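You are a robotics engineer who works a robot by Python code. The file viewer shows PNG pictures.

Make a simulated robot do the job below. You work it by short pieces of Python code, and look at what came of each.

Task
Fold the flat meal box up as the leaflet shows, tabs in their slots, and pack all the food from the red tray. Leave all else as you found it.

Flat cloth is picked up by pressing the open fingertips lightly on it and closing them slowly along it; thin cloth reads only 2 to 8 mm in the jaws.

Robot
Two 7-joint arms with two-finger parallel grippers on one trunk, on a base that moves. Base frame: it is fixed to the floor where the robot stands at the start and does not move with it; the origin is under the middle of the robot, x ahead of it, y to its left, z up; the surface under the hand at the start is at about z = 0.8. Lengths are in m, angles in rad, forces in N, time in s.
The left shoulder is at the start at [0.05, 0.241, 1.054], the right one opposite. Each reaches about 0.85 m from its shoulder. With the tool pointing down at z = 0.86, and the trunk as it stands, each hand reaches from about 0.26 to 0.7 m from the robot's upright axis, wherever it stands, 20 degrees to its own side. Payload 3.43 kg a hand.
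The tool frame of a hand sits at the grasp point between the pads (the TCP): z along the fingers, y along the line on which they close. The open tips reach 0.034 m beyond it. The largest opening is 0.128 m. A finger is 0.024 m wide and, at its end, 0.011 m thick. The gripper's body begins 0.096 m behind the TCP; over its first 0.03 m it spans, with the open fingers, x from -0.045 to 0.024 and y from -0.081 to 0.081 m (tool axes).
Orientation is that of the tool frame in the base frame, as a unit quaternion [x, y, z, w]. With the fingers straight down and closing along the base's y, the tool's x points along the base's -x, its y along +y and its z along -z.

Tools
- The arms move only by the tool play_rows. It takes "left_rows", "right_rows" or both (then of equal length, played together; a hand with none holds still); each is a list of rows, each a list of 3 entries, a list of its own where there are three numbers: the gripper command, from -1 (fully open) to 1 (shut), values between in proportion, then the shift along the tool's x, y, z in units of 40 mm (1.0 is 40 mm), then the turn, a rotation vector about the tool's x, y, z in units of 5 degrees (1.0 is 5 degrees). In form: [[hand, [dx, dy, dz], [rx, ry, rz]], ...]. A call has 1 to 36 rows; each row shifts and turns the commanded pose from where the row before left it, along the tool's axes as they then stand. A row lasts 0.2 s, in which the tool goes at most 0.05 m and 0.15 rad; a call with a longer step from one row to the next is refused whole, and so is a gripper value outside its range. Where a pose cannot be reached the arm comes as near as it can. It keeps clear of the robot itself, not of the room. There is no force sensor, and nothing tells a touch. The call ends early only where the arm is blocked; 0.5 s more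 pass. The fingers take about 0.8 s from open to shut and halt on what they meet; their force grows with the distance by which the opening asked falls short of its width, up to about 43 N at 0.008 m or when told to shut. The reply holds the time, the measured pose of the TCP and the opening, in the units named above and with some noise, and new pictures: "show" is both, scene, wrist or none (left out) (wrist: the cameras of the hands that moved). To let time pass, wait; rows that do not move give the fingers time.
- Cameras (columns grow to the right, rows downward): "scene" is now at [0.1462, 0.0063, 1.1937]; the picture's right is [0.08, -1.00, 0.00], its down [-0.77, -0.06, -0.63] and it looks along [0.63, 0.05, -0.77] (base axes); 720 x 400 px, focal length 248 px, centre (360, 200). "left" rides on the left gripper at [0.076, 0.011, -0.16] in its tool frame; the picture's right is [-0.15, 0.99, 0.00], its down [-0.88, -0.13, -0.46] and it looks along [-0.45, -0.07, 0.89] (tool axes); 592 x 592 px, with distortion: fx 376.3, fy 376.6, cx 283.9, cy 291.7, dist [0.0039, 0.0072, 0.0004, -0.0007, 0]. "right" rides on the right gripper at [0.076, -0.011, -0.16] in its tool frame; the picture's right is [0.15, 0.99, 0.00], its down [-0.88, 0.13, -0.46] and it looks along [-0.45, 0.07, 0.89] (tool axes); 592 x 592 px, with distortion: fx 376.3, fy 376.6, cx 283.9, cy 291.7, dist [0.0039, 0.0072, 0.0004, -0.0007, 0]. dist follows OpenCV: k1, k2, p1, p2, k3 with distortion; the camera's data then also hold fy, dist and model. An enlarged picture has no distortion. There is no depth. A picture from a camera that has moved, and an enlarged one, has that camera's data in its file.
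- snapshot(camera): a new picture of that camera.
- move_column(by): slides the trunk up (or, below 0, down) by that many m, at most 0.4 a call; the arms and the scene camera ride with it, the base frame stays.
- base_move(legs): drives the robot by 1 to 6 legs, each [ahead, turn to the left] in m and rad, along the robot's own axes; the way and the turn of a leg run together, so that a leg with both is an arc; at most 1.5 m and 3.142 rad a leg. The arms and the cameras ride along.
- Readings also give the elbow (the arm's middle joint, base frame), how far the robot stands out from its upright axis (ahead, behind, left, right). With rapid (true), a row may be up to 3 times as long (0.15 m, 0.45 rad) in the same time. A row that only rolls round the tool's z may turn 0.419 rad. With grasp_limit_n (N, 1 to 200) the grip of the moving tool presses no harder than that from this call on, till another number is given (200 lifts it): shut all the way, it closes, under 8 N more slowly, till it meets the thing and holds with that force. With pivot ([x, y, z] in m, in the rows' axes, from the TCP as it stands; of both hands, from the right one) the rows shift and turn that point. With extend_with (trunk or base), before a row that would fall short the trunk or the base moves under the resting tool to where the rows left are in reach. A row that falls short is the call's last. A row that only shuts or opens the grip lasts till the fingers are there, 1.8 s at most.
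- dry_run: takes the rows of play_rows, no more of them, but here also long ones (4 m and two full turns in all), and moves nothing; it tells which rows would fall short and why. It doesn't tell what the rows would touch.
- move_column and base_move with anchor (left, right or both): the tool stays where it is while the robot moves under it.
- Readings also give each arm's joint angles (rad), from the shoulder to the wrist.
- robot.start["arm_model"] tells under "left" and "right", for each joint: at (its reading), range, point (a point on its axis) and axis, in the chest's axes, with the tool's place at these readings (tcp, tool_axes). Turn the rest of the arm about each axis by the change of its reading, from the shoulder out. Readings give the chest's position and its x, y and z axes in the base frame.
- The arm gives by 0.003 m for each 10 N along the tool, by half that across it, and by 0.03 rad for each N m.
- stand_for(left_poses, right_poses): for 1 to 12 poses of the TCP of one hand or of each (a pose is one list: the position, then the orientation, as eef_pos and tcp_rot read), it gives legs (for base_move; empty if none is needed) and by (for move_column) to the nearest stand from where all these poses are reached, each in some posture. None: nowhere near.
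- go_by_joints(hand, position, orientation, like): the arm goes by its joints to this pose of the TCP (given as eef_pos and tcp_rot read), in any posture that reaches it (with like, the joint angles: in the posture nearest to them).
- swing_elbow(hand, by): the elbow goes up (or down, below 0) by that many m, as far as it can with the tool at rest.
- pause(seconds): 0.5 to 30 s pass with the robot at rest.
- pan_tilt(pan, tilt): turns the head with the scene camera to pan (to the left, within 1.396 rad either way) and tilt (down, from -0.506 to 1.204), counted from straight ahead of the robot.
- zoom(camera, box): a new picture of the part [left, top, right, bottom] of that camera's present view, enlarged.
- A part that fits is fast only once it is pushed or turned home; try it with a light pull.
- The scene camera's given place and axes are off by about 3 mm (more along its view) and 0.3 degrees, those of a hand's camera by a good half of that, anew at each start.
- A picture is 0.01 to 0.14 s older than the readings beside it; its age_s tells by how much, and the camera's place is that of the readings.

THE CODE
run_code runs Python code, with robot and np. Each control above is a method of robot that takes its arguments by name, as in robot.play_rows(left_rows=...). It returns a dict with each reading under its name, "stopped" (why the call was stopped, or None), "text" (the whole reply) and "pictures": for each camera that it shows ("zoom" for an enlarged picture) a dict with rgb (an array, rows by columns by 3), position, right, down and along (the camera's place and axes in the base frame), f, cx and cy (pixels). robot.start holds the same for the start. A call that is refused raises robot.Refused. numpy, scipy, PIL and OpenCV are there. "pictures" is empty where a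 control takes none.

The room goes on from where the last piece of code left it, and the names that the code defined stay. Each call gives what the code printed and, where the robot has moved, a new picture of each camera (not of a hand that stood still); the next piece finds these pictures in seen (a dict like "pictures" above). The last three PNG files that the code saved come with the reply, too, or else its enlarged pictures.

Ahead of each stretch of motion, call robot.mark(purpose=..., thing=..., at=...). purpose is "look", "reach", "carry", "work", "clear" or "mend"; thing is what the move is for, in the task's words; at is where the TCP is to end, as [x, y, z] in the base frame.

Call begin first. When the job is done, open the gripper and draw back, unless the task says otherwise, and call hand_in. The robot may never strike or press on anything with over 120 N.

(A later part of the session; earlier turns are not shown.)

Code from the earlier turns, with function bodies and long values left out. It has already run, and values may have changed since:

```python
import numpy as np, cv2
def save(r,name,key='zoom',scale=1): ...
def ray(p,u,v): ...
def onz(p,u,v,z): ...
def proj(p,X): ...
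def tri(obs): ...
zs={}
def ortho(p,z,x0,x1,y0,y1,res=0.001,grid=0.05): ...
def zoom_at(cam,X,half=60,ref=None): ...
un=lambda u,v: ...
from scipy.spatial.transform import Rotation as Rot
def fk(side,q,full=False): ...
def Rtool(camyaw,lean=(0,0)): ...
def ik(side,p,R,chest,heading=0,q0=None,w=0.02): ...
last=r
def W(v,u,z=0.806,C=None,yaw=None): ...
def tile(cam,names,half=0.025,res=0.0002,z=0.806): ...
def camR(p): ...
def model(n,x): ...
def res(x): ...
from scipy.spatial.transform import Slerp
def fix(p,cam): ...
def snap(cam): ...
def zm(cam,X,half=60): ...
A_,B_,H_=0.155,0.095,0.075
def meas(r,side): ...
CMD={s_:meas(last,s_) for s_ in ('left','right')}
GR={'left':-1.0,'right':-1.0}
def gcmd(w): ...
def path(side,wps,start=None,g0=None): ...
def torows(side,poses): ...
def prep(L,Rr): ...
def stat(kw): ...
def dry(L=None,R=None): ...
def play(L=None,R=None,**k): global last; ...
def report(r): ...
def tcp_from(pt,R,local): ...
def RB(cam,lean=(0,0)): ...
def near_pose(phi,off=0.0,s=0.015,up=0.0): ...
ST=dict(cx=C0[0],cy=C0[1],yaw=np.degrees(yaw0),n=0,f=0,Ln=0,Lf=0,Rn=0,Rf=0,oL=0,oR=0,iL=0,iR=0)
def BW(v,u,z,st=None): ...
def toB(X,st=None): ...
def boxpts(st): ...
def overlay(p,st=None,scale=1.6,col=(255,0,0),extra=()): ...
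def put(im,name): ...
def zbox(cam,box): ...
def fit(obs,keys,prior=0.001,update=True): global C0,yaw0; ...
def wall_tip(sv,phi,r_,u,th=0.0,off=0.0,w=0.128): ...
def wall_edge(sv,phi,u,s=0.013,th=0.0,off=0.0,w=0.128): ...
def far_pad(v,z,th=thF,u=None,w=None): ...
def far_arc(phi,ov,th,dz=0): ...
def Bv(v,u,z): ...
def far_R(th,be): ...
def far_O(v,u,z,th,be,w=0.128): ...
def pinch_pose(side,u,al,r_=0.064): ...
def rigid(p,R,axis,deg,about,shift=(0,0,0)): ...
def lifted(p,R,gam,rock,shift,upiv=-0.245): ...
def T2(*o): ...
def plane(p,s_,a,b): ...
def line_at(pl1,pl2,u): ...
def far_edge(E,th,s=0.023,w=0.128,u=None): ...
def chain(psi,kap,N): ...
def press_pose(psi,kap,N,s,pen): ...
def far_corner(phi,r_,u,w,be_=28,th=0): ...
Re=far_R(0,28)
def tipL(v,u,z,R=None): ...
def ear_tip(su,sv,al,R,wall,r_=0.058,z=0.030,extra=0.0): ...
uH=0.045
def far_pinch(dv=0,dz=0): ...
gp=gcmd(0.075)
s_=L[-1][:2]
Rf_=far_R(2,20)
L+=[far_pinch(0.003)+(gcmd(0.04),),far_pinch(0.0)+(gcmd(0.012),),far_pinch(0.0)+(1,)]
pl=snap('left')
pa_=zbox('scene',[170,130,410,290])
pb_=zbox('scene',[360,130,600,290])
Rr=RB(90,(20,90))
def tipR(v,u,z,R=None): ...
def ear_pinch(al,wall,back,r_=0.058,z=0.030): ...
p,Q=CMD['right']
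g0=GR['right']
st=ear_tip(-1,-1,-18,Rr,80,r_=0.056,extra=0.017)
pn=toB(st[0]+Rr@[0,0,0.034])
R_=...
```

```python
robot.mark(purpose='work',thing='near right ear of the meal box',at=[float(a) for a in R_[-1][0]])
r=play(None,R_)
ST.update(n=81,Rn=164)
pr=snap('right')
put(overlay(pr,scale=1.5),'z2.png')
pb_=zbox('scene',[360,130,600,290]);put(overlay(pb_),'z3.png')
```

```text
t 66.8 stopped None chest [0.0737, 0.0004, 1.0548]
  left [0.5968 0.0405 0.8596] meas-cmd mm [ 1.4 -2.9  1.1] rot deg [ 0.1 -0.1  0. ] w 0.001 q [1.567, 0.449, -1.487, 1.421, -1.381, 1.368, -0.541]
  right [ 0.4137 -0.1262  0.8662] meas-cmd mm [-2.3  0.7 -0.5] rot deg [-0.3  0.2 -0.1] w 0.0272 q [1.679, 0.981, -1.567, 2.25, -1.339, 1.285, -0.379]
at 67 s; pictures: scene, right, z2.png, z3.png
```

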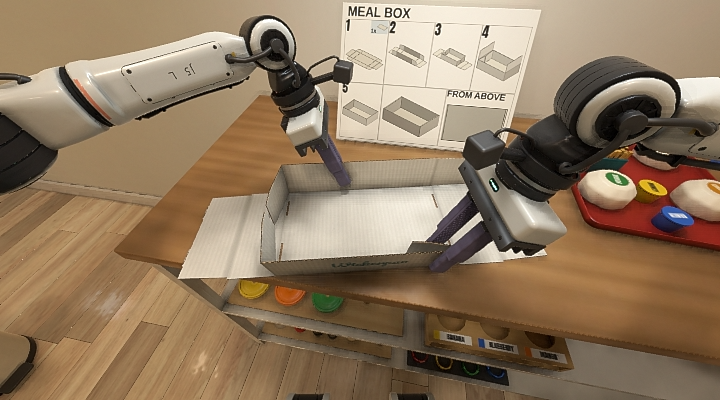

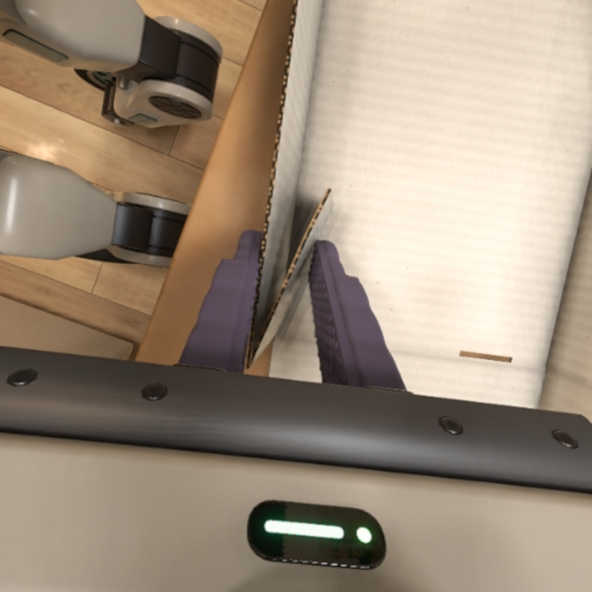

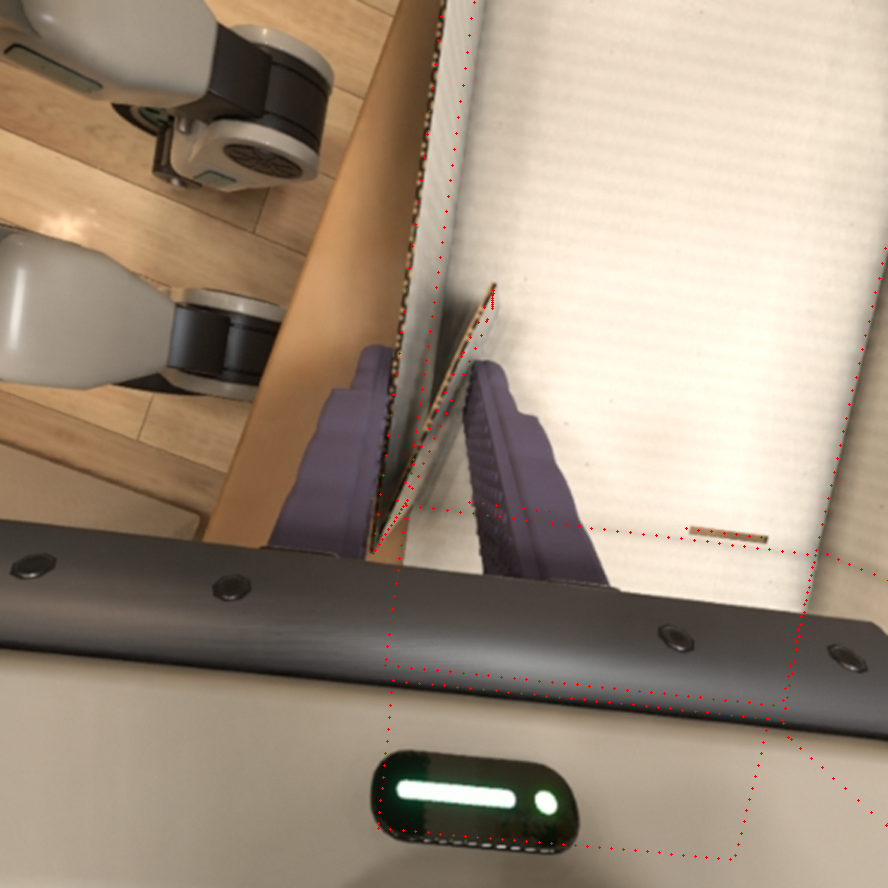

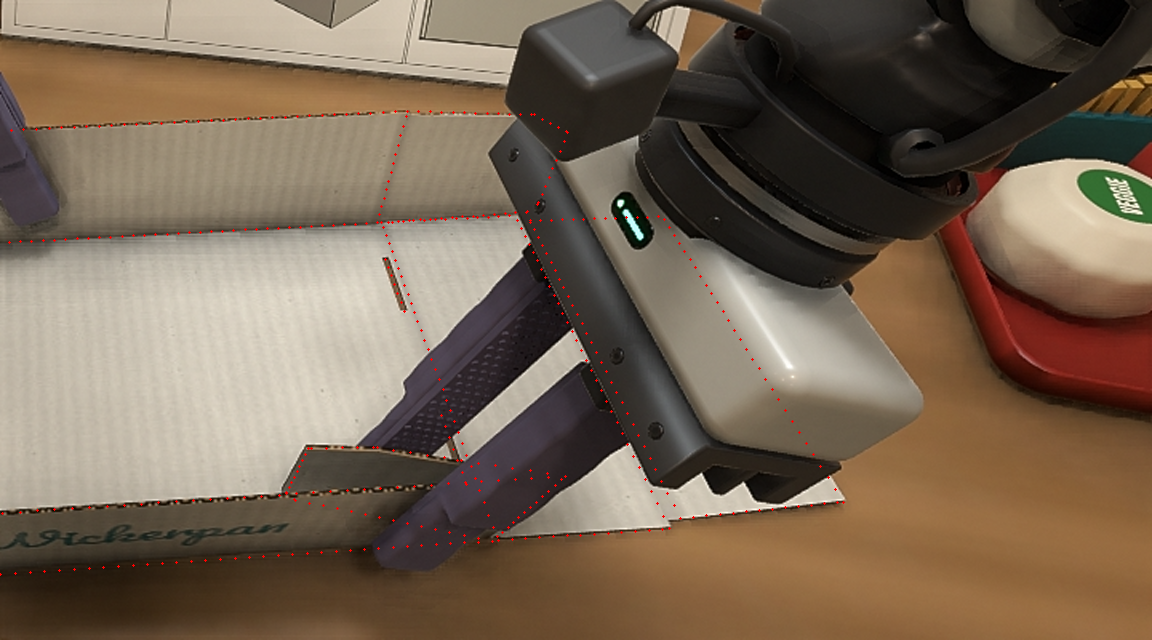

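```python
R_=[ear_pinch(al,80,bk,z=z) for al,bk,z in((153,-.111,.03),(135,-.115,.034),(113,-.119,.044),(92,-.119,.06))]
s_=R_[-1][:2];g0=R_[-1][2]
st=ear_tip(-1,1,-12,Rr,87,r_=0.056,extra=0.014);pn=toB(st[0]+Rr@[0,0,0.034]);print(pn)
R_+=path('right',[(2,)+tipR(-0.06,-0.195,0.105)+(g0,),(6,)+tipR(0.08,-0.203,0.108)+(1,),(8,)+tipR(pn[0],pn[1],0.092)+(1,),(11,)+st+(1,)],start=s_,g0=g0)
stat(prep(None,R_))
R2=[ear_tip(-1,1,al,Rr,87)+(1,) for al in (-6,8,25,44,64,84,104,122,138,151,160,165,165)]
dry(None,R_+R2)
robot.mark(purpose='reach',thing='far right ear of the meal box',at=[float(a) for a in R_[-1][0]])
r=play(None,R_)
robot.mark(purpose='work',thing='far right ear of the meal box',at=[float(a) for a in R2[-1][0]])
r=play(None,R2)
ST.update(n=79,Rn=82,Rf=165)
pr=snap('right')
put(overlay(pr,scale=1.5),'z2.png')
pb_=zbox('scene',[360,130,600,290]);put(overlay(pb_),'z3.png')
```

```text
153 [-0.0649 -0.1064  0.0315] 0.041
135 [-0.051  -0.121   0.0355] 0.059
113 [-0.0435 -0.1429  0.0449] 0.07
92 [-0.0463 -0.164   0.0601] 0.068
[ 0.1345 -0.2028  0.0286]
right_rows 15 max step 0.040 m 0.000 rad
right_rows 28 max step 0.040 m 0.000 rad
every row is in reach
t 70.3 stopped None chest [0.0746, 0.0009, 1.0538]
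  left [0.5968 0.0405 0.8596] meas-cmd mm [ 1.4 -2.9  1.1] rot deg [ 0.1 -0.1  0.2] w 0.001 q [1.571, 0.449, -1.487, 1.421, -1.379, 1.37, -0.538]
  right [ 0.6492 -0.215   0.8655] meas-cmd mm [-2.1 -1.   1.4] rot deg [ 0.2 -0.2 -0.1] w 0.0 q [1.618, 0.667, -1.541, 1.148, -1.241, 1.494, -1.157]
t 73.3 stopped None chest [0.076, -0.0004, 1.052]
  left [0.5969 0.0405 0.8597] meas-cmd mm [ 1.5 -2.9  1.2] rot deg [ 0.1 -0.1  0. ] w 0.001 q [1.574, 0.449, -1.485, 1.421, -1.377, 1.374, -0.538]
  right [ 0.5775 -0.1167  0.8661] meas-cmd mm [-1.2  0.2 -0. ] rot deg [ 0.2 -0.   0. ] w 0.0 q [1.644, 0.672, -1.562, 1.562, -1.274, 1.368, -0.763]
at 73 s; pictures: scene, right, z2.png, z3.png
```

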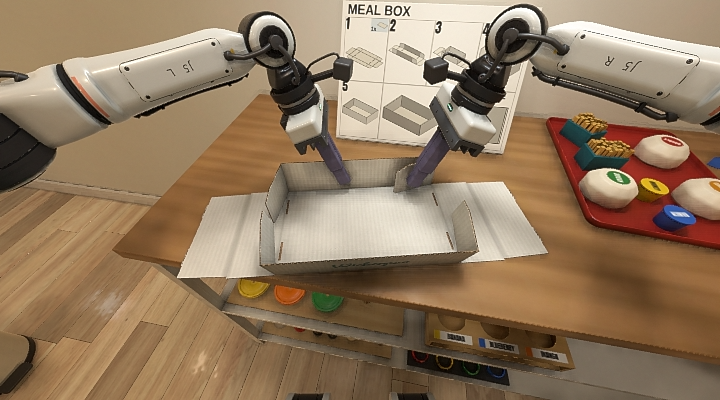

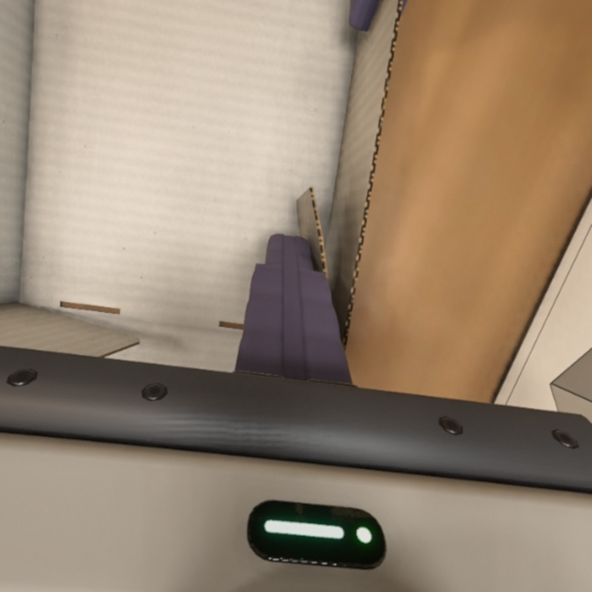

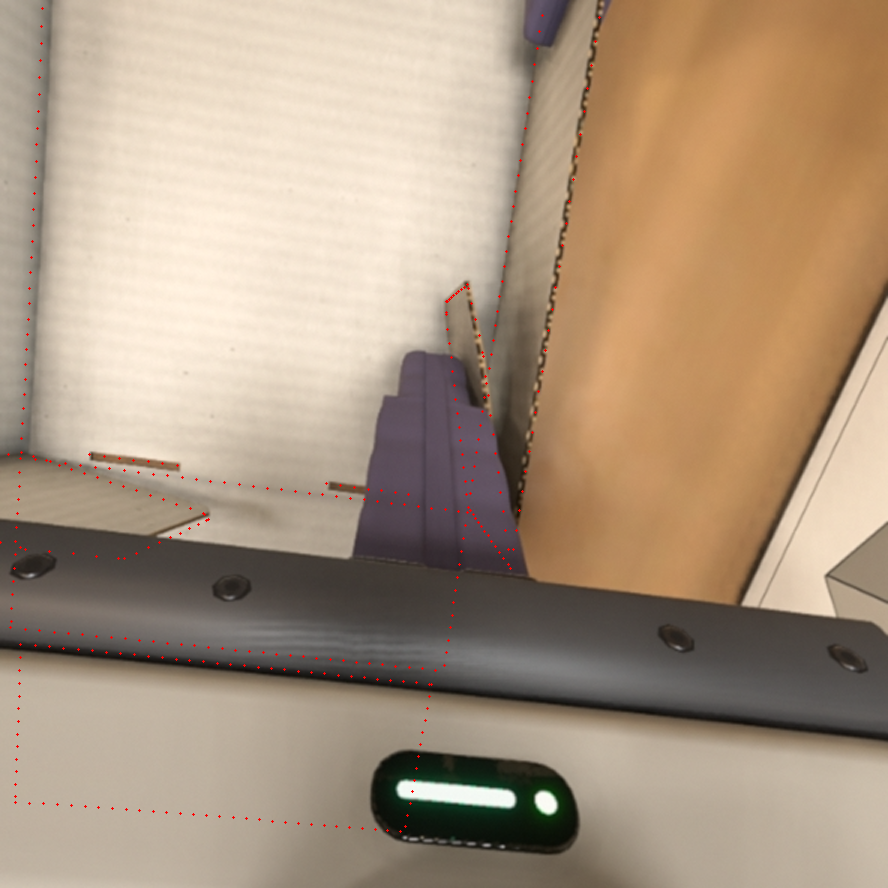

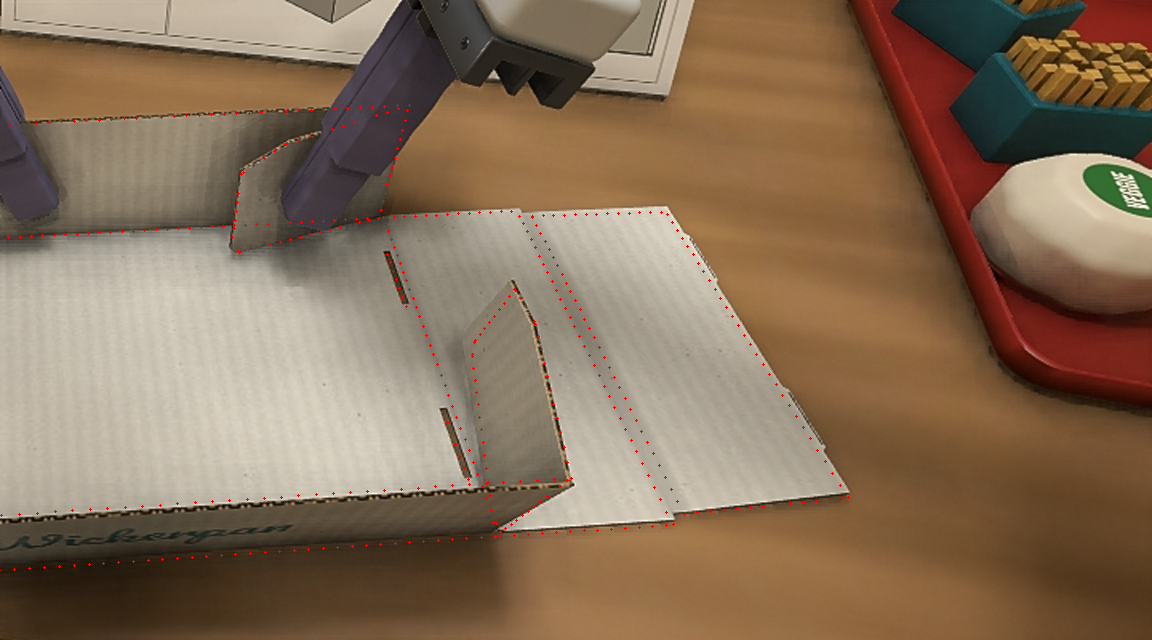

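```python
fit([(pb_,1.6,'wallRn',572,484),(pb_,1.6,'earBRn',514,281),(pb_,1.6,'inRf',667,207),(pb_,1.6,'inRn',850,493),(pb_,1.6,'slotRn+',444,409),(pb_,1.6,'slotRn-',467,477),(pb_,1.6,'slotRf+',387,252),(pb_,1.6,'slotRf-',405,303),
(pr,1.5,'slotRn-',90,455),(pr,1.5,'slotRn+',179,467),(pr,1.5,('wallLf','wallRf'),602,10),(pr,1.5,('wallLf','wallRf'),524,500),(pr,1.5,('baseLn','baseRn'),48,50)],['cx','cy','yaw','n','f','Rn'])
def end_pose(su,PI,th,w,v=0.0):
    """PI: (q,z) of the inner finger's pad edge at the tip; q outward from the end hinge. Fingers point inward by th."""
    R=RB(0,(th,-90*su));t=np.radians(th);f=np.array([-np.sin(t),-np.cos(t)]);n=np.array([-np.cos(t),np.sin(t)])
    c=np.array(PI)-w/2*n-0.034*f
    return BW(v,su*(0.156+c[0]),c[1]),R,gcmd(w)
def ramp(su,E,th,s,off=0.0,v=0.0):
    """back of the shut inner finger against the flap's free edge E=(q,z), s from the tip"""
    t=np.radians(th);f=np.array([-np.sin(t),-np.cos(t)]);n=np.array([-np.cos(t),np.sin(t)])
    return end_pose(su,np.array(E)+s*f-(0.011+off)*n,th,0,v)
R_=[ear_tip(-1,1,al,Rr,87,z=z)+(1,) for al,z in((153,.03),(133,.032),(110,.038),(88,.05))]
s_=R_[-1][:2]
pw,Rw,_=end_pose(-1,(0.182,0.030),50,0)
sl=Slerp([0,1],Rot.from_matrix([Rr,Rw]));print(np.degrees(Rot.from_matrix(Rr.T@Rw).magnitude()))
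R_+=path('right',[(2,)+tipR(0.03,-0.21,0.085,sl(0.1).as_matrix())+(1,),(7,)+tipR(0.01,-0.305,0.10,sl(0.5).as_matrix())+(1,),(12,pw+Bv(0,-0.005,0.025),sl(0.9).as_matrix(),1),(14,pw,Rw,1)],start=s_,g0=1)
HOLD=CMD['left']
def tipped(p,R,su,gam,rock,dz=0):
    p,R=rigid(p,R,Bv(0,1,0),rock,BW(B_,0,0))
    return rigid(p,R,Bv(1,0,0),su*gam,BW(0,-su*0.3125,0),(0,0,dz))
pt,Rt=tipped(*HOLD,-1,4.6,8);print(pt-HOLD[0])
L=[HOLD+(1,)]*11+path('left',[(5,pt,Rt,1)])
dry(L,R_)
print(ik('right',pw,Rw,np.array(last['chest position']),q0=[1.6,1,-1.6,1.5,-1.3,1,0.3]))
```

```text
{'cx': 0.5048, 'cy': -0.0097, 'yaw': 3.768, 'n': 76.1298, 'f': 88.0179, 'Rn': 83.7319} res mm [ 0.5 -0.3 -0.1  2.  -0.7  1.4 -1.4  0.5 -0.1 -0.6  0.7 -0.1  0.2 -0.4
  0.7  0.5  1.   0.5  0.9  0.   0.3 -0.3 -0.6]
93.91334208137658
[0.0073 0.0057 0.0207]
left_rows 18 max step 0.007 m 0.032 rad
right_rows 18 max step 0.033 m 0.131 rad
every row is in reach
(array([ 1.3858,  1.2468, -1.4625,  1.2346, -0.7352,  1.5785, -0.1146]), np.float64(5.888430173515754e-06), np.float64(0.4286040247676315), array([ 0.2419, -0.5291,  1.0326]))
at 73 s; pictures: scene
```

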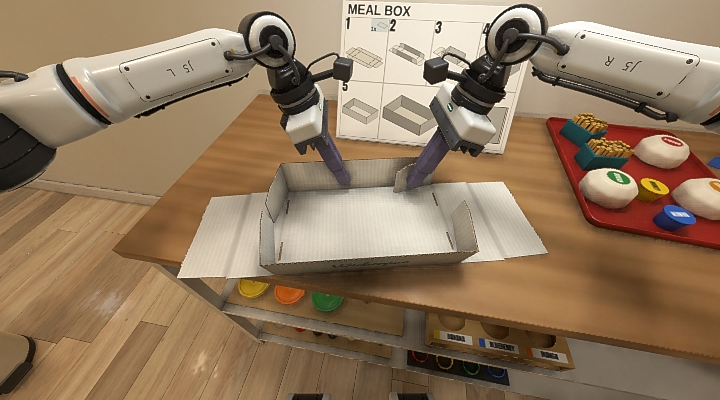

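```python
zt=zbox('scene',[540,100,720,250]);save(zt,'z1.png',scale=1.8)
zt0=fix(zs['tray'],'scene')
put(ortho(zt,0.803,0.42,0.92,-0.85,-0.38,0.0006),'z2.png')
```

```text
at 73 s; pictures: z1.png, z2.png
```

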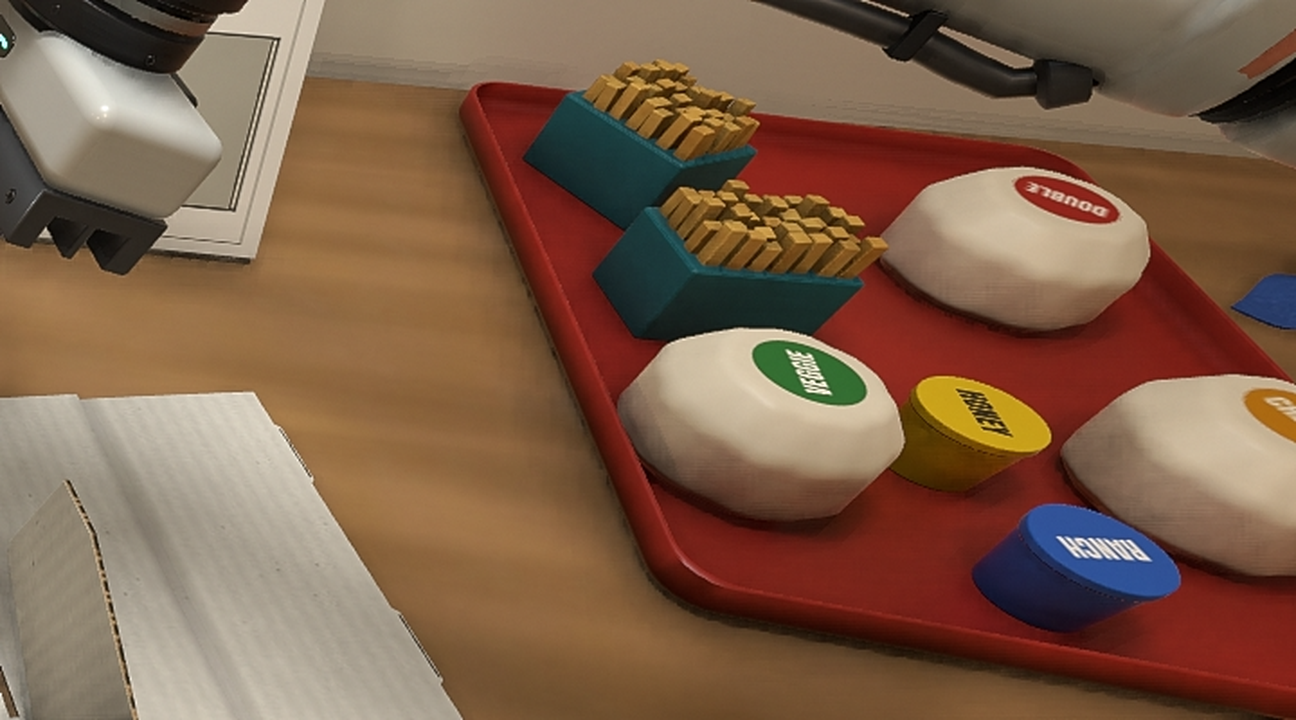

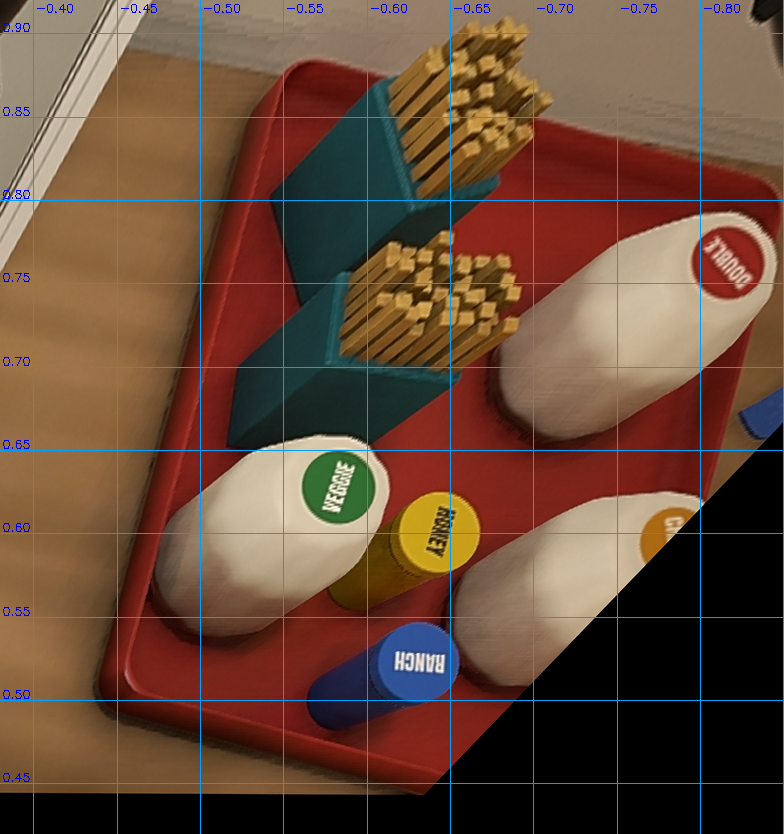

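```python
R_=[ear_tip(-1,1,al,Rr,87,z=z)+(1,) for al,z in((153,.03),(133,.032),(110,.038),(88,.05))]
s_=R_[-1][:2]
pw,Rw,_=end_pose(-1,(0.180,0.036),45,0)
sl=Slerp([0,1],Rot.from_matrix([Rr,Rw]))
R_+=path('right',[(2,)+tipR(0.03,-0.21,0.085,sl(0.1).as_matrix())+(1,),(7,)+tipR(0.01,-0.305,0.10,sl(0.5).as_matrix())+(1,),(12,pw+Bv(0,-0.003,0.025),sl(0.9).as_matrix(),1),(14,pw,Rw,1)],start=s_,g0=1)
L=[HOLD+(1,)]*13+path('left',[(5,pt,Rt,1)])
dry(L,R_)
robot.mark(purpose='reach',thing='right end flap of the meal box',at=[float(a) for a in pw])
r=play(L,R_)
ST.update(Rf=83)
pr=snap('right')
put(overlay(pr,scale=1.5),'z2.png')
pb_=zbox('scene',[360,130,600,290]);put(overlay(pb_),'z3.png')
```

```text
left_rows 18 max step 0.007 m 0.032 rad
right_rows 18 max step 0.033 m 0.130 rad
every row is in reach
t 77.8 stopped None chest [0.0747, -0.0004, 1.0507]
  left [0.6012 0.0476 0.8798] meas-cmd mm [-1.5 -1.5  0.6] rot deg [ 0.  -0.4 -0.2] w 0.001 q [1.559, 0.424, -1.419, 1.244, -1.23, 1.475, -0.661]
  right [ 0.5244 -0.3693  0.8621] meas-cmd mm [-4.  -0.4 -1.4] rot deg [ 0.2 -0.  -0.1] w 0.0 q [1.595, 1.269, -1.676, 1.319, -0.754, 1.525, -0.068]
at 78 s; pictures: scene, right, left, z2.png, z3.png
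```

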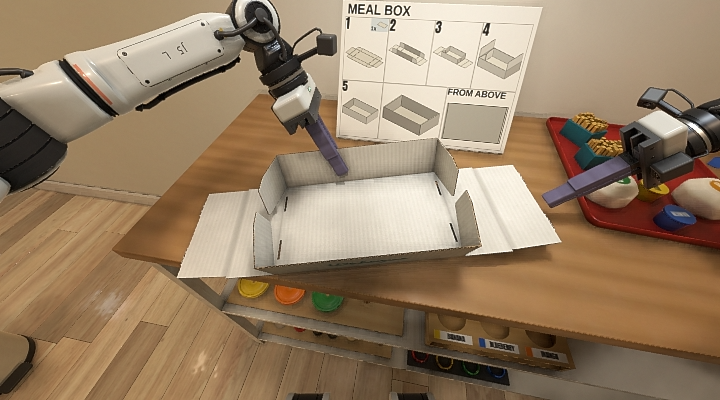

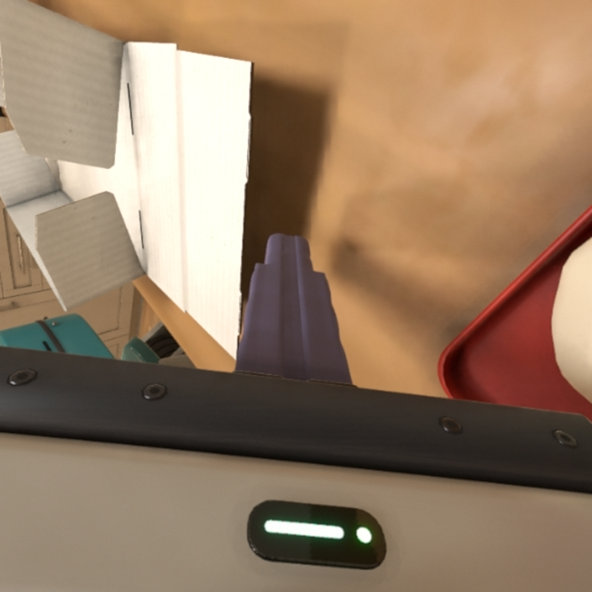

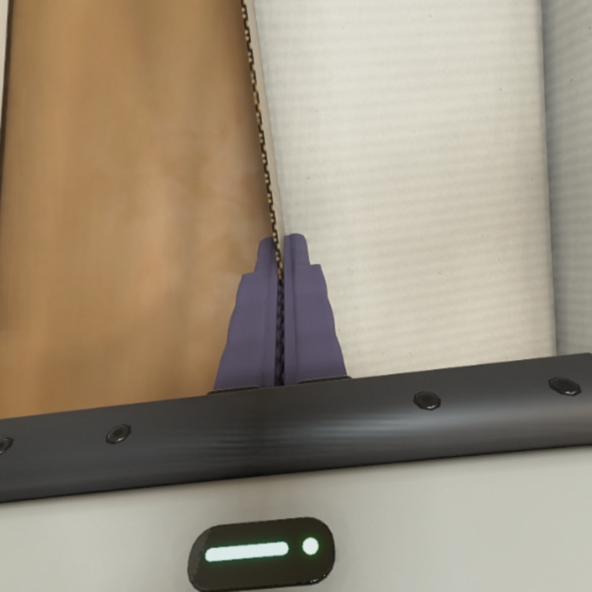

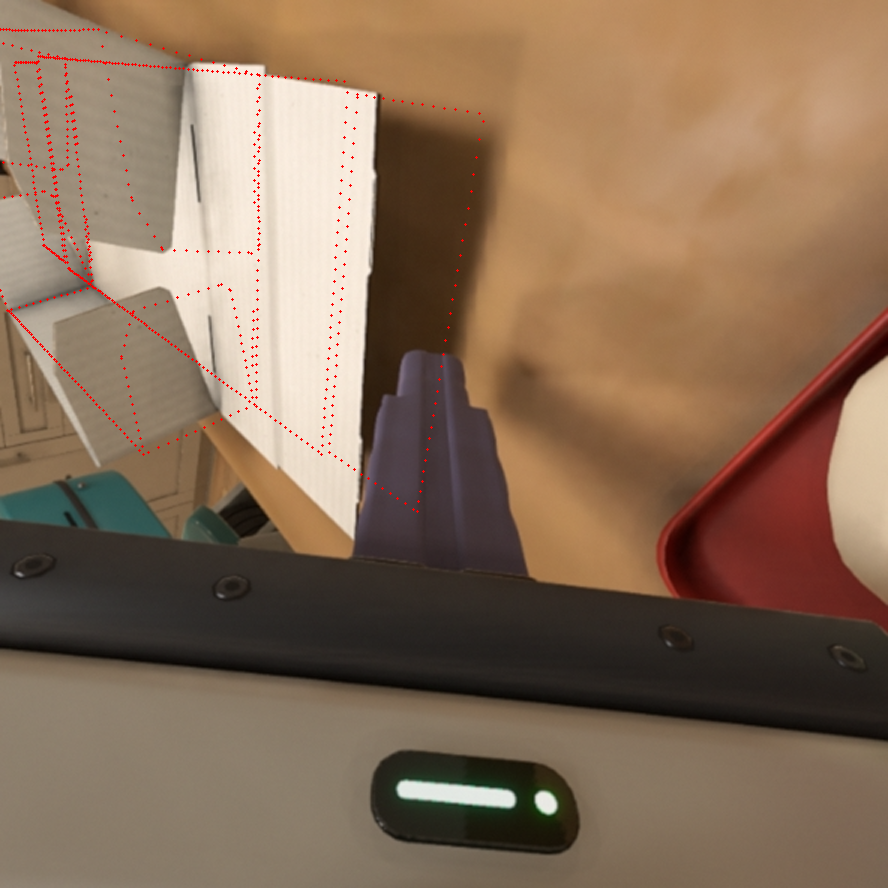

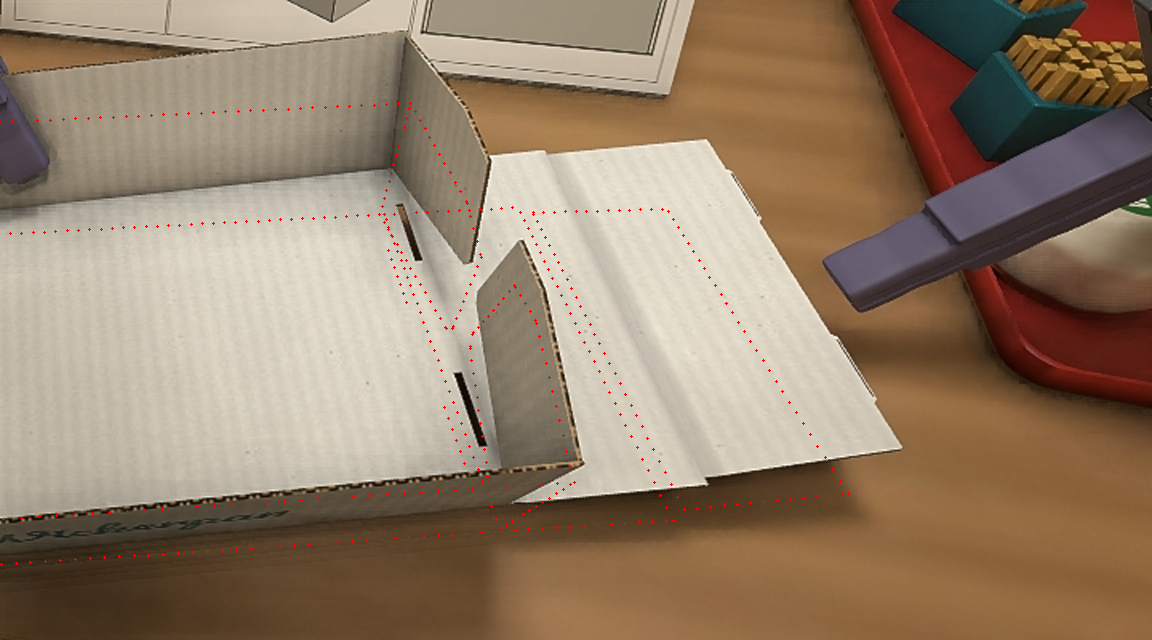

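```python
X,e=T2((pb_,1.6,708,140),(pr,1.5,377,94));print(toB(X),e)
p1=plane(pb_,1.6,(708,140),(902,449));p2=plane(pr,1.5,(377,94),(356,520))
def line_atv(pl1,pl2,v):
    n3=Bv(1,0,0);return np.linalg.solve(np.array([pl1[0],pl2[0],n3]),[pl1[1],pl2[1],n3@BW(v,0,0)])
for v in (0.09,0,-0.09): print(toB(line_atv(p1,p2,v)))
X,e=T2((pb_,1.6,513,503),(pr,1.5,218,413));print('baseRn',toB(X),e)
X,e=T2((pb_,1.6,391,169),(pr,1.5,186,63));print('baseRf',toB(X),e)
p,Q=meas(last,'right');print('tip',toB(p+Q@[0,0,0.034]))
P_,Q_=fk('right',last['right_joint angles']);print(toB(P_+last['chest position']+Q_@[0,0,0.034]))
```

```text
[ 0.0865 -0.3117  0.0505] [0.3 0.3]
[ 0.09   -0.3118  0.0506]
[ 0.     -0.3117  0.0446]
[-0.09   -0.3117  0.0386]
baseRn [-0.0958 -0.1532  0.0254] [0.4 0.4]
baseRf [ 0.0927 -0.1512  0.0361] [0.3 0.3]
tip [-0.004  -0.336   0.0346]
[-0.003  -0.3368  0.0347]
at 78 s; pictures: none, as the robot has not moved
```

```python
PROF=np.array([(0,0),(0.0085,0),(0.011,0.003)])
def touch(su,Cm,d,o,th,w,v=0.0,extra=0.0):
    """inner finger's tip on a panel: Cm point on its pushed face, d along it, o its normal on the finger's side"""
    t=np.radians(th);f=np.array([-np.sin(t),-np.cos(t)]);n=np.array([-np.cos(t),np.sin(t)])
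    pts=np.array([a*n-b*f for a,b in PROF]);mid=0.005*n
    PI=np.array(Cm)-(mid@d)*d-(np.min(pts@o)+extra)*o
    return PI
def flap_push(su,phi,r_,th,v=0.0):
    a=np.radians(phi);d=np.array([np.cos(a),np.sin(a)]);o=np.array([np.sin(a),-np.cos(a)])
    PI=touch(su,np.array([0,-0.001])+r_*d+0.0015*o,d,o,th,0)
    return end_pose(su,PI,th,0,v)
def edge_at(phi): 
    a=np.radians(phi);return np.array([0,-0.001])+0.1565*np.array([np.cos(a),np.sin(a)])+0.0015*np.array([np.sin(a),-np.cos(a)])
R_=[end_pose(-1,(0.176,0.022),45,0),ramp(-1,(0.1557,0.043),45,0.023,off=0.010),ramp(-1,(0.1557,0.043),45,0.023,off=0.001)]
R2=[ramp(-1,E,45,0.023) for E in ((0.1535,0.048),(0.1495,0.055),edge_at(24),edge_at(30),edge_at(37),edge_at(44))]
for phi,r_,th in((52,0.132,44),(60,.131,43),(68,.13,41),(76,.129,39),(83,.128,37),(88,.128,35),(90,.128,35)):
    R2.append(flap_push(-1,phi,r_,th))
for a in R_+R2: print(toB(a[0]+a[1]@[0,0,0.034]))
L2=path('left',[(4,HOLD[0]+[0,0,-0.002],HOLD[1],1)])
dry([CMD['left']+(1,)]*3+L2,R_+R2)
```

```text
[-0.    -0.332  0.022]
[ 0.     -0.3103  0.0119]
[ 0.     -0.3039  0.0183]
[ 0.    -0.301  0.024]
[-0.    -0.297  0.031]
[-0.     -0.2911  0.0372]
[ 0.     -0.2838  0.0519]
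[ 0.     -0.2734  0.0679]
[ 0.     -0.2611  0.0826]
[ 0.     -0.2465  0.0951]
[-0.     -0.2309  0.1057]
[-0.     -0.2142  0.1139]
[ 0.     -0.1966  0.1196]
[-0.     -0.1807  0.1224]
[-0.     -0.1695  0.1239]
[-0.     -0.1648  0.1241]
left_rows 16 max step 0.008 m 0.040 rad
right_rows 16 max step 0.024 m 0.035 rad
every row is in reach
at 78 s; pictures: scene
```

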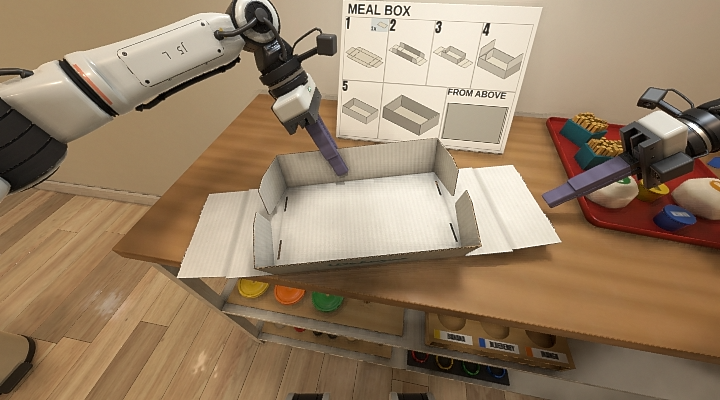

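```python
R_[1]=ramp(-1,(0.1557,0.043),45,0.022,off=0.007)
robot.mark(purpose='reach',thing='right end flap of the meal box',at=[float(a) for a in R_[-1][0]])
r=play(None,R_)
pf,Rf2=tipped(*HOLD,-1,0,8,-0.002)
L2=path('left',[(4,pf,Rf2,1),(7,pf,Rf2,1),(12,HOLD[0]+[0,0,-0.002],HOLD[1],1)])
robot.mark(purpose='work',thing='right end wall of the meal box',at=[float(a) for a in R2[-1][0]])
r=play(L2,R2)
ST.update(oR=90,Rf=90,Rn=90)
pr=snap('right');pl=snap('left')
put(np.hstack([overlay(pl,scale=1.3),overlay(pr,scale=1.3)]),'z2.png')
pb_=zbox('scene',[340,110,600,290]);put(overlay(pb_),'z3.png')
```

```text
t 78.9 stopped None chest [0.0747, -0.0004, 1.0507]
  left [0.6014 0.0479 0.8797] meas-cmd mm [-1.3 -1.2  0.5] rot deg [ 0.  -0.4 -0.2] w 0.001 q [1.559, 0.424, -1.419, 1.244, -1.23, 1.475, -0.661]
  right [ 0.5245 -0.3378  0.8461] meas-cmd mm [-1.8 -0.9  0.3] rot deg [ 0.1 -0.1  0. ] w 0.0 q [1.557, 1.265, -1.676, 1.421, -0.763, 1.422, -0.021]
t 81.8 stopped None chest [0.0756, 0.0004, 1.0542]
  left [0.5953 0.0418 0.8584] meas-cmd mm [-0.1 -1.6  1.9] rot deg [-0.1 -0.2 -0.3] w 0.001 q [1.566, 0.452, -1.482, 1.426, -1.381, 1.372, -0.545]
  right [ 0.516  -0.1946  0.9571] meas-cmd mm [-0.9 -1.   1.6] rot deg [ 0.1  0.  -0.4] w 0.0 q [1.834, 1.073, -1.609, 1.761, -0.918, 1.367, 0.632]
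at 82 s; pictures: scene, right, left, z2.png, z3.png
```

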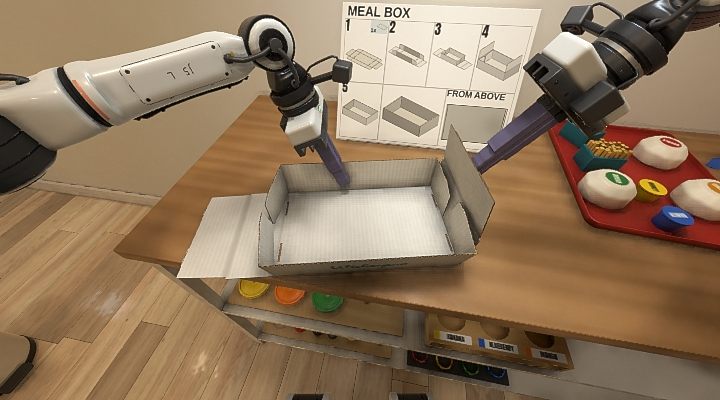

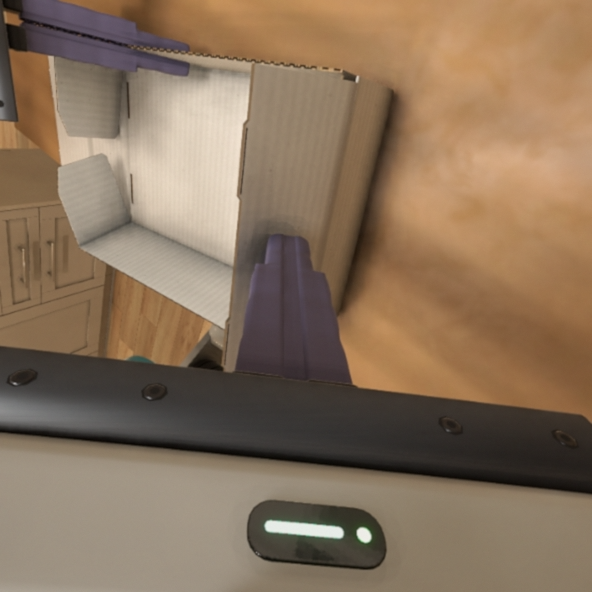

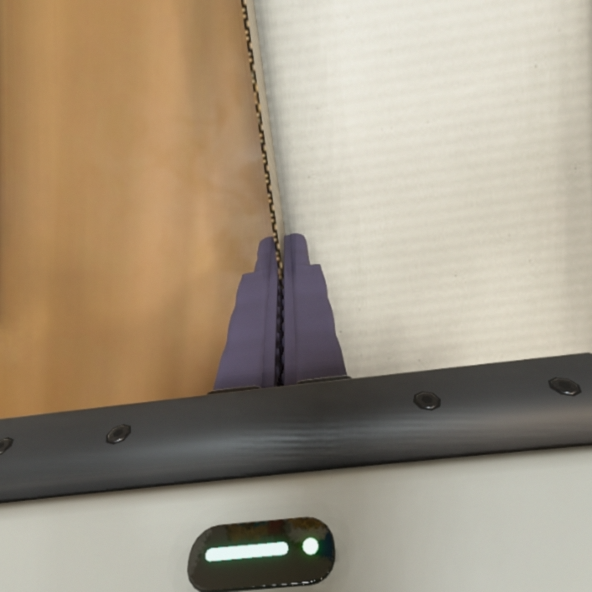

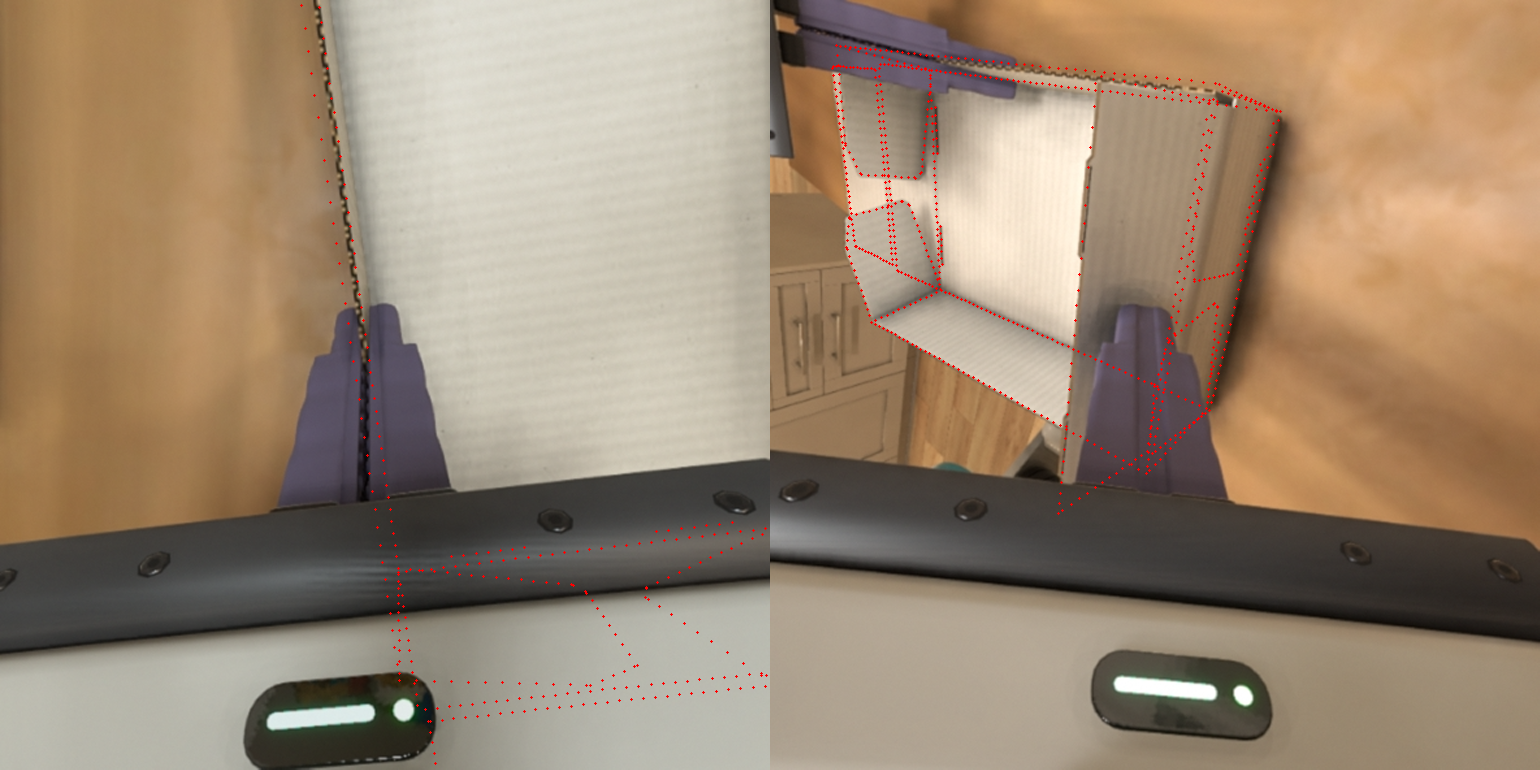

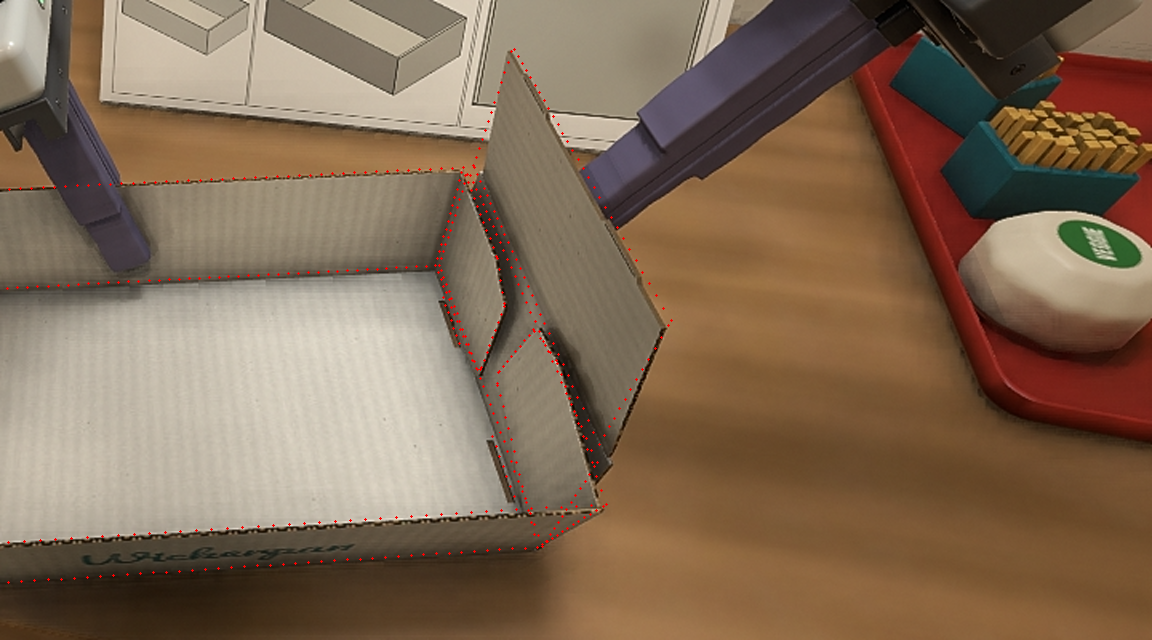

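```python
fit([(pb_,1.6,'outRn',611,464),(pb_,1.6,'inRn',665,327),(pb_,1.6,'inRf',510,52),(pb_,1.6,'earBRn',541,329),(pb_,1.6,'earBRf',504,311),(pb_,1.6,'wallRn',600,510),(pb_,1.6,'wallRf',462,170),(pb_,1.6,'slotRn+',491,441),(pb_,1.6,'slotRn-',511,501),(pb_,1.6,'slotRf+',443,302),(pb_,1.6,'baseRf',436,270),
(pr,1.3,'outRf',466,100),(pr,1.3,'inRf',329,82),(pr,1.3,'wallLn',103,321),(pr,1.3,'baseLn',170,290),(pl,1.3,('wallLf','wallRf'),318,5),(pl,1.3,('wallLf','wallRf'),360,310)],['cx','cy','yaw','n','f','Rn','Rf','oR','iR'])
z1=zbox('scene',[420,150,520,270]);put(overlay(z1),'z1.png');save(z1,'z2.png',scale=1.6)
```

```text
{'cx': 0.5034, 'cy': -0.0084, 'yaw': 3.451, 'n': 75.9421, 'f': 89.4181, 'Rn': 87.2625, 'Rf': 89.4553, 'oR': 83.5515, 'iR': 13.1991} res mm [ 1.2  1.   0.4  0.1  0.5 -0.6  0.   1.6  0.1  1.4  1.4 -0.3  0.6  1.1
 -0.3 -0.6  0.5  0.3 -0.7 -1.1 -0.7 -1.2 -0.7 -0.8 -1.4  0.5 -2.4  0.6
  0.1 -0.1  1.3  1.4]
at 82 s; pictures: z1.png, z2.png
```

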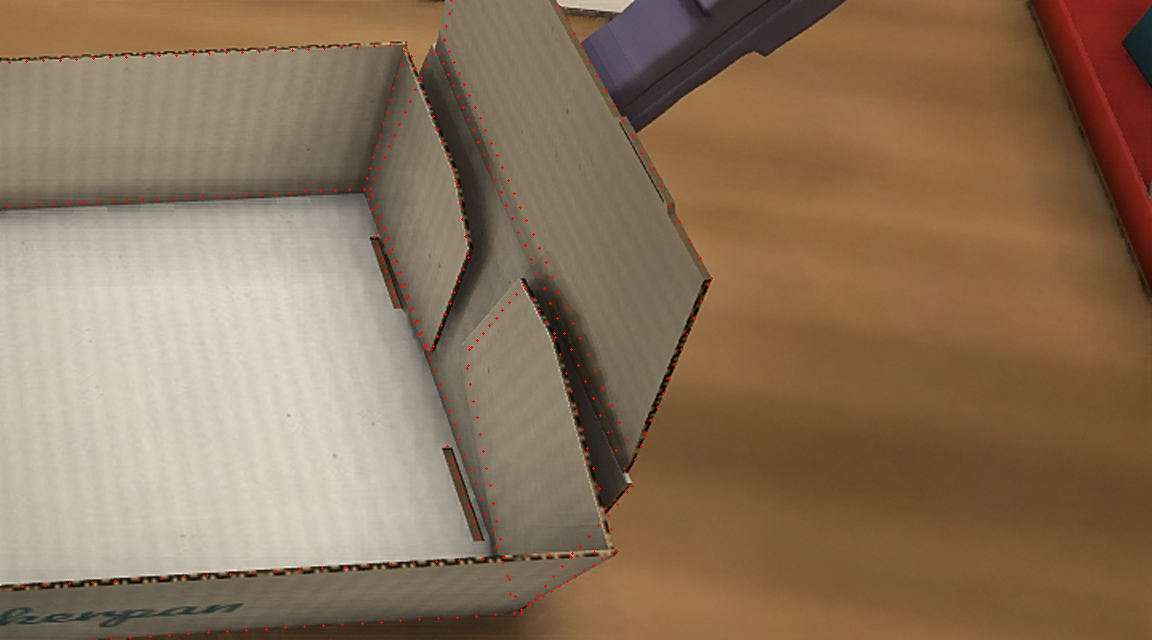

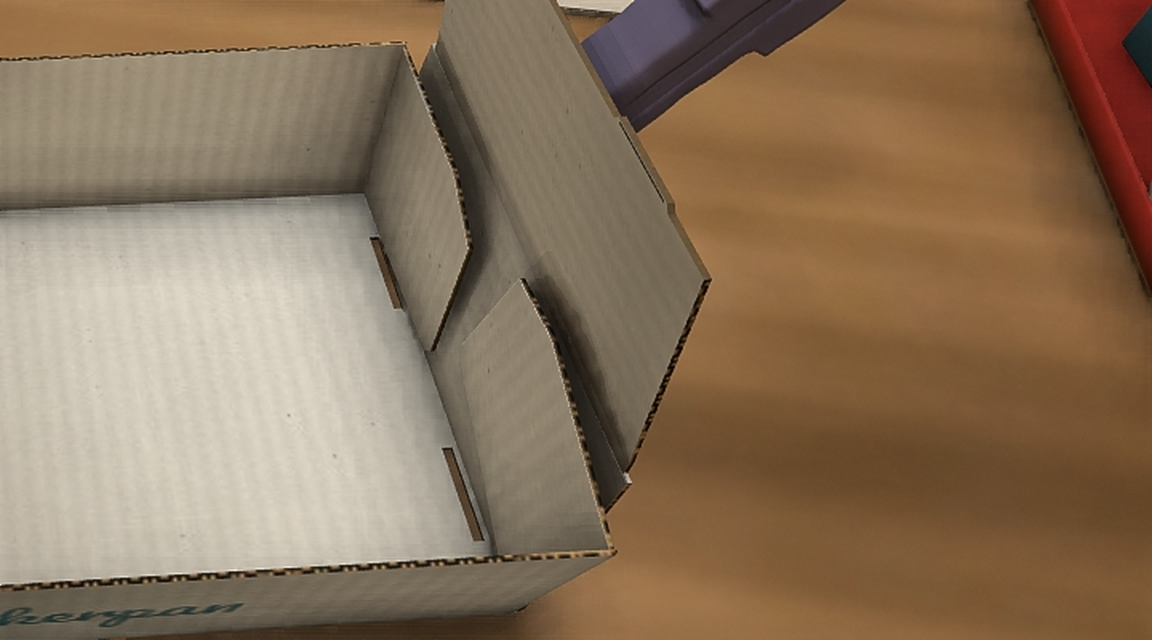

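```python
def inner_pose(su,gam,th,qO,outer=88,r_=0.047,v=0.0,extra=0.0):
    a=np.radians(outer);g_=np.radians(gam);rel=g_+np.pi/2-a
    Tt=np.array([0,-0.001])+0.075*np.array([np.cos(a),np.sin(a)])
    Hh=Tt+0.007*np.array([np.cos(a+rel/2),np.sin(a+rel/2)])
    d=np.array([-np.sin(g_),np.cos(g_)]);o=np.array([np.cos(g_),np.sin(g_)])
    PI=touch(su,Hh+r_*d+0.0015*o,d,o,th,0,extra=extra)
    t=np.radians(th);w=max(0,(qO-PI[0])/np.cos(t))
    print(gam,'PI',PI,'w %.4f'%w,'O tip z %.3f'%(PI[1]-w*np.sin(t)))
    return end_pose(su,PI,th,w,v)
R2=[inner_pose(-1,g_,th,qO,ou) for g_,th,qO,ou in((12,34,.006,85),(21,33,.010,87),(31,32,.012,88),(42,30,.013,88),(53,28,.014,88),(64,26,.014,88),(75,24,.014,88),(86,22,.013,88),(96,20,.011,88),(105,18,.008,88),(112,16,.005,88))]
dry(None,R2)
robot.mark(purpose='work',thing='right inner wall of the meal box',at=[float(a) for a in R2[-1][0]])
r=play(None,R2)
ST.update(oR=88,iR=114)
pr=snap('right')
put(overlay(pr,scale=1.5),'z2.png')
z1=zbox('scene',[380,150,520,280]);put(overlay(z1),'z1.png')
```

```text
12 PI [0.0043 0.1247] w 0.0020 O tip z 0.124
21 PI [-0.0065  0.1232] w 0.0197 O tip z 0.113
31 PI [-0.0165  0.12  ] w 0.0336 O tip z 0.102
42 PI [-0.025   0.1147] w 0.0439 O tip z 0.093
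53 PI [-0.0323  0.1078] w 0.0524 O tip z 0.083
64 PI [-0.0381  0.0997] w 0.0579 O tip z 0.074
75 PI [-0.0418  0.0919] w 0.0611 O tip z 0.067
86 PI [-0.0441  0.0836] w 0.0616 O tip z 0.061
96 PI [-0.0449  0.0758] w 0.0595 O tip z 0.055
105 PI [-0.0446  0.0687] w 0.0553 O tip z 0.052
112 PI [-0.0436  0.0632] w 0.0506 O tip z 0.049
right_rows 11 max step 0.009 m 0.035 rad
every row is in reach
t 84.5 stopped None chest [0.0754, 0.0005, 1.0542]
  left [0.5953 0.0423 0.8583] meas-cmd mm [-0.1 -1.1  1.8] rot deg [ 0.1 -0.2 -0.3] w 0.001 q [1.564, 0.452, -1.482, 1.424, -1.381, 1.374, -0.546]
  right [ 0.5112 -0.1534  0.8935] meas-cmd mm [-0.9  0.8  1.1] rot deg [ 0.2 -0.1 -0.2] w 0.0514 q [1.855, 0.852, -1.721, 1.864, -1.206, 1.353, 0.925]
at 85 s; pictures: scene, right, z2.png, z1.png
```

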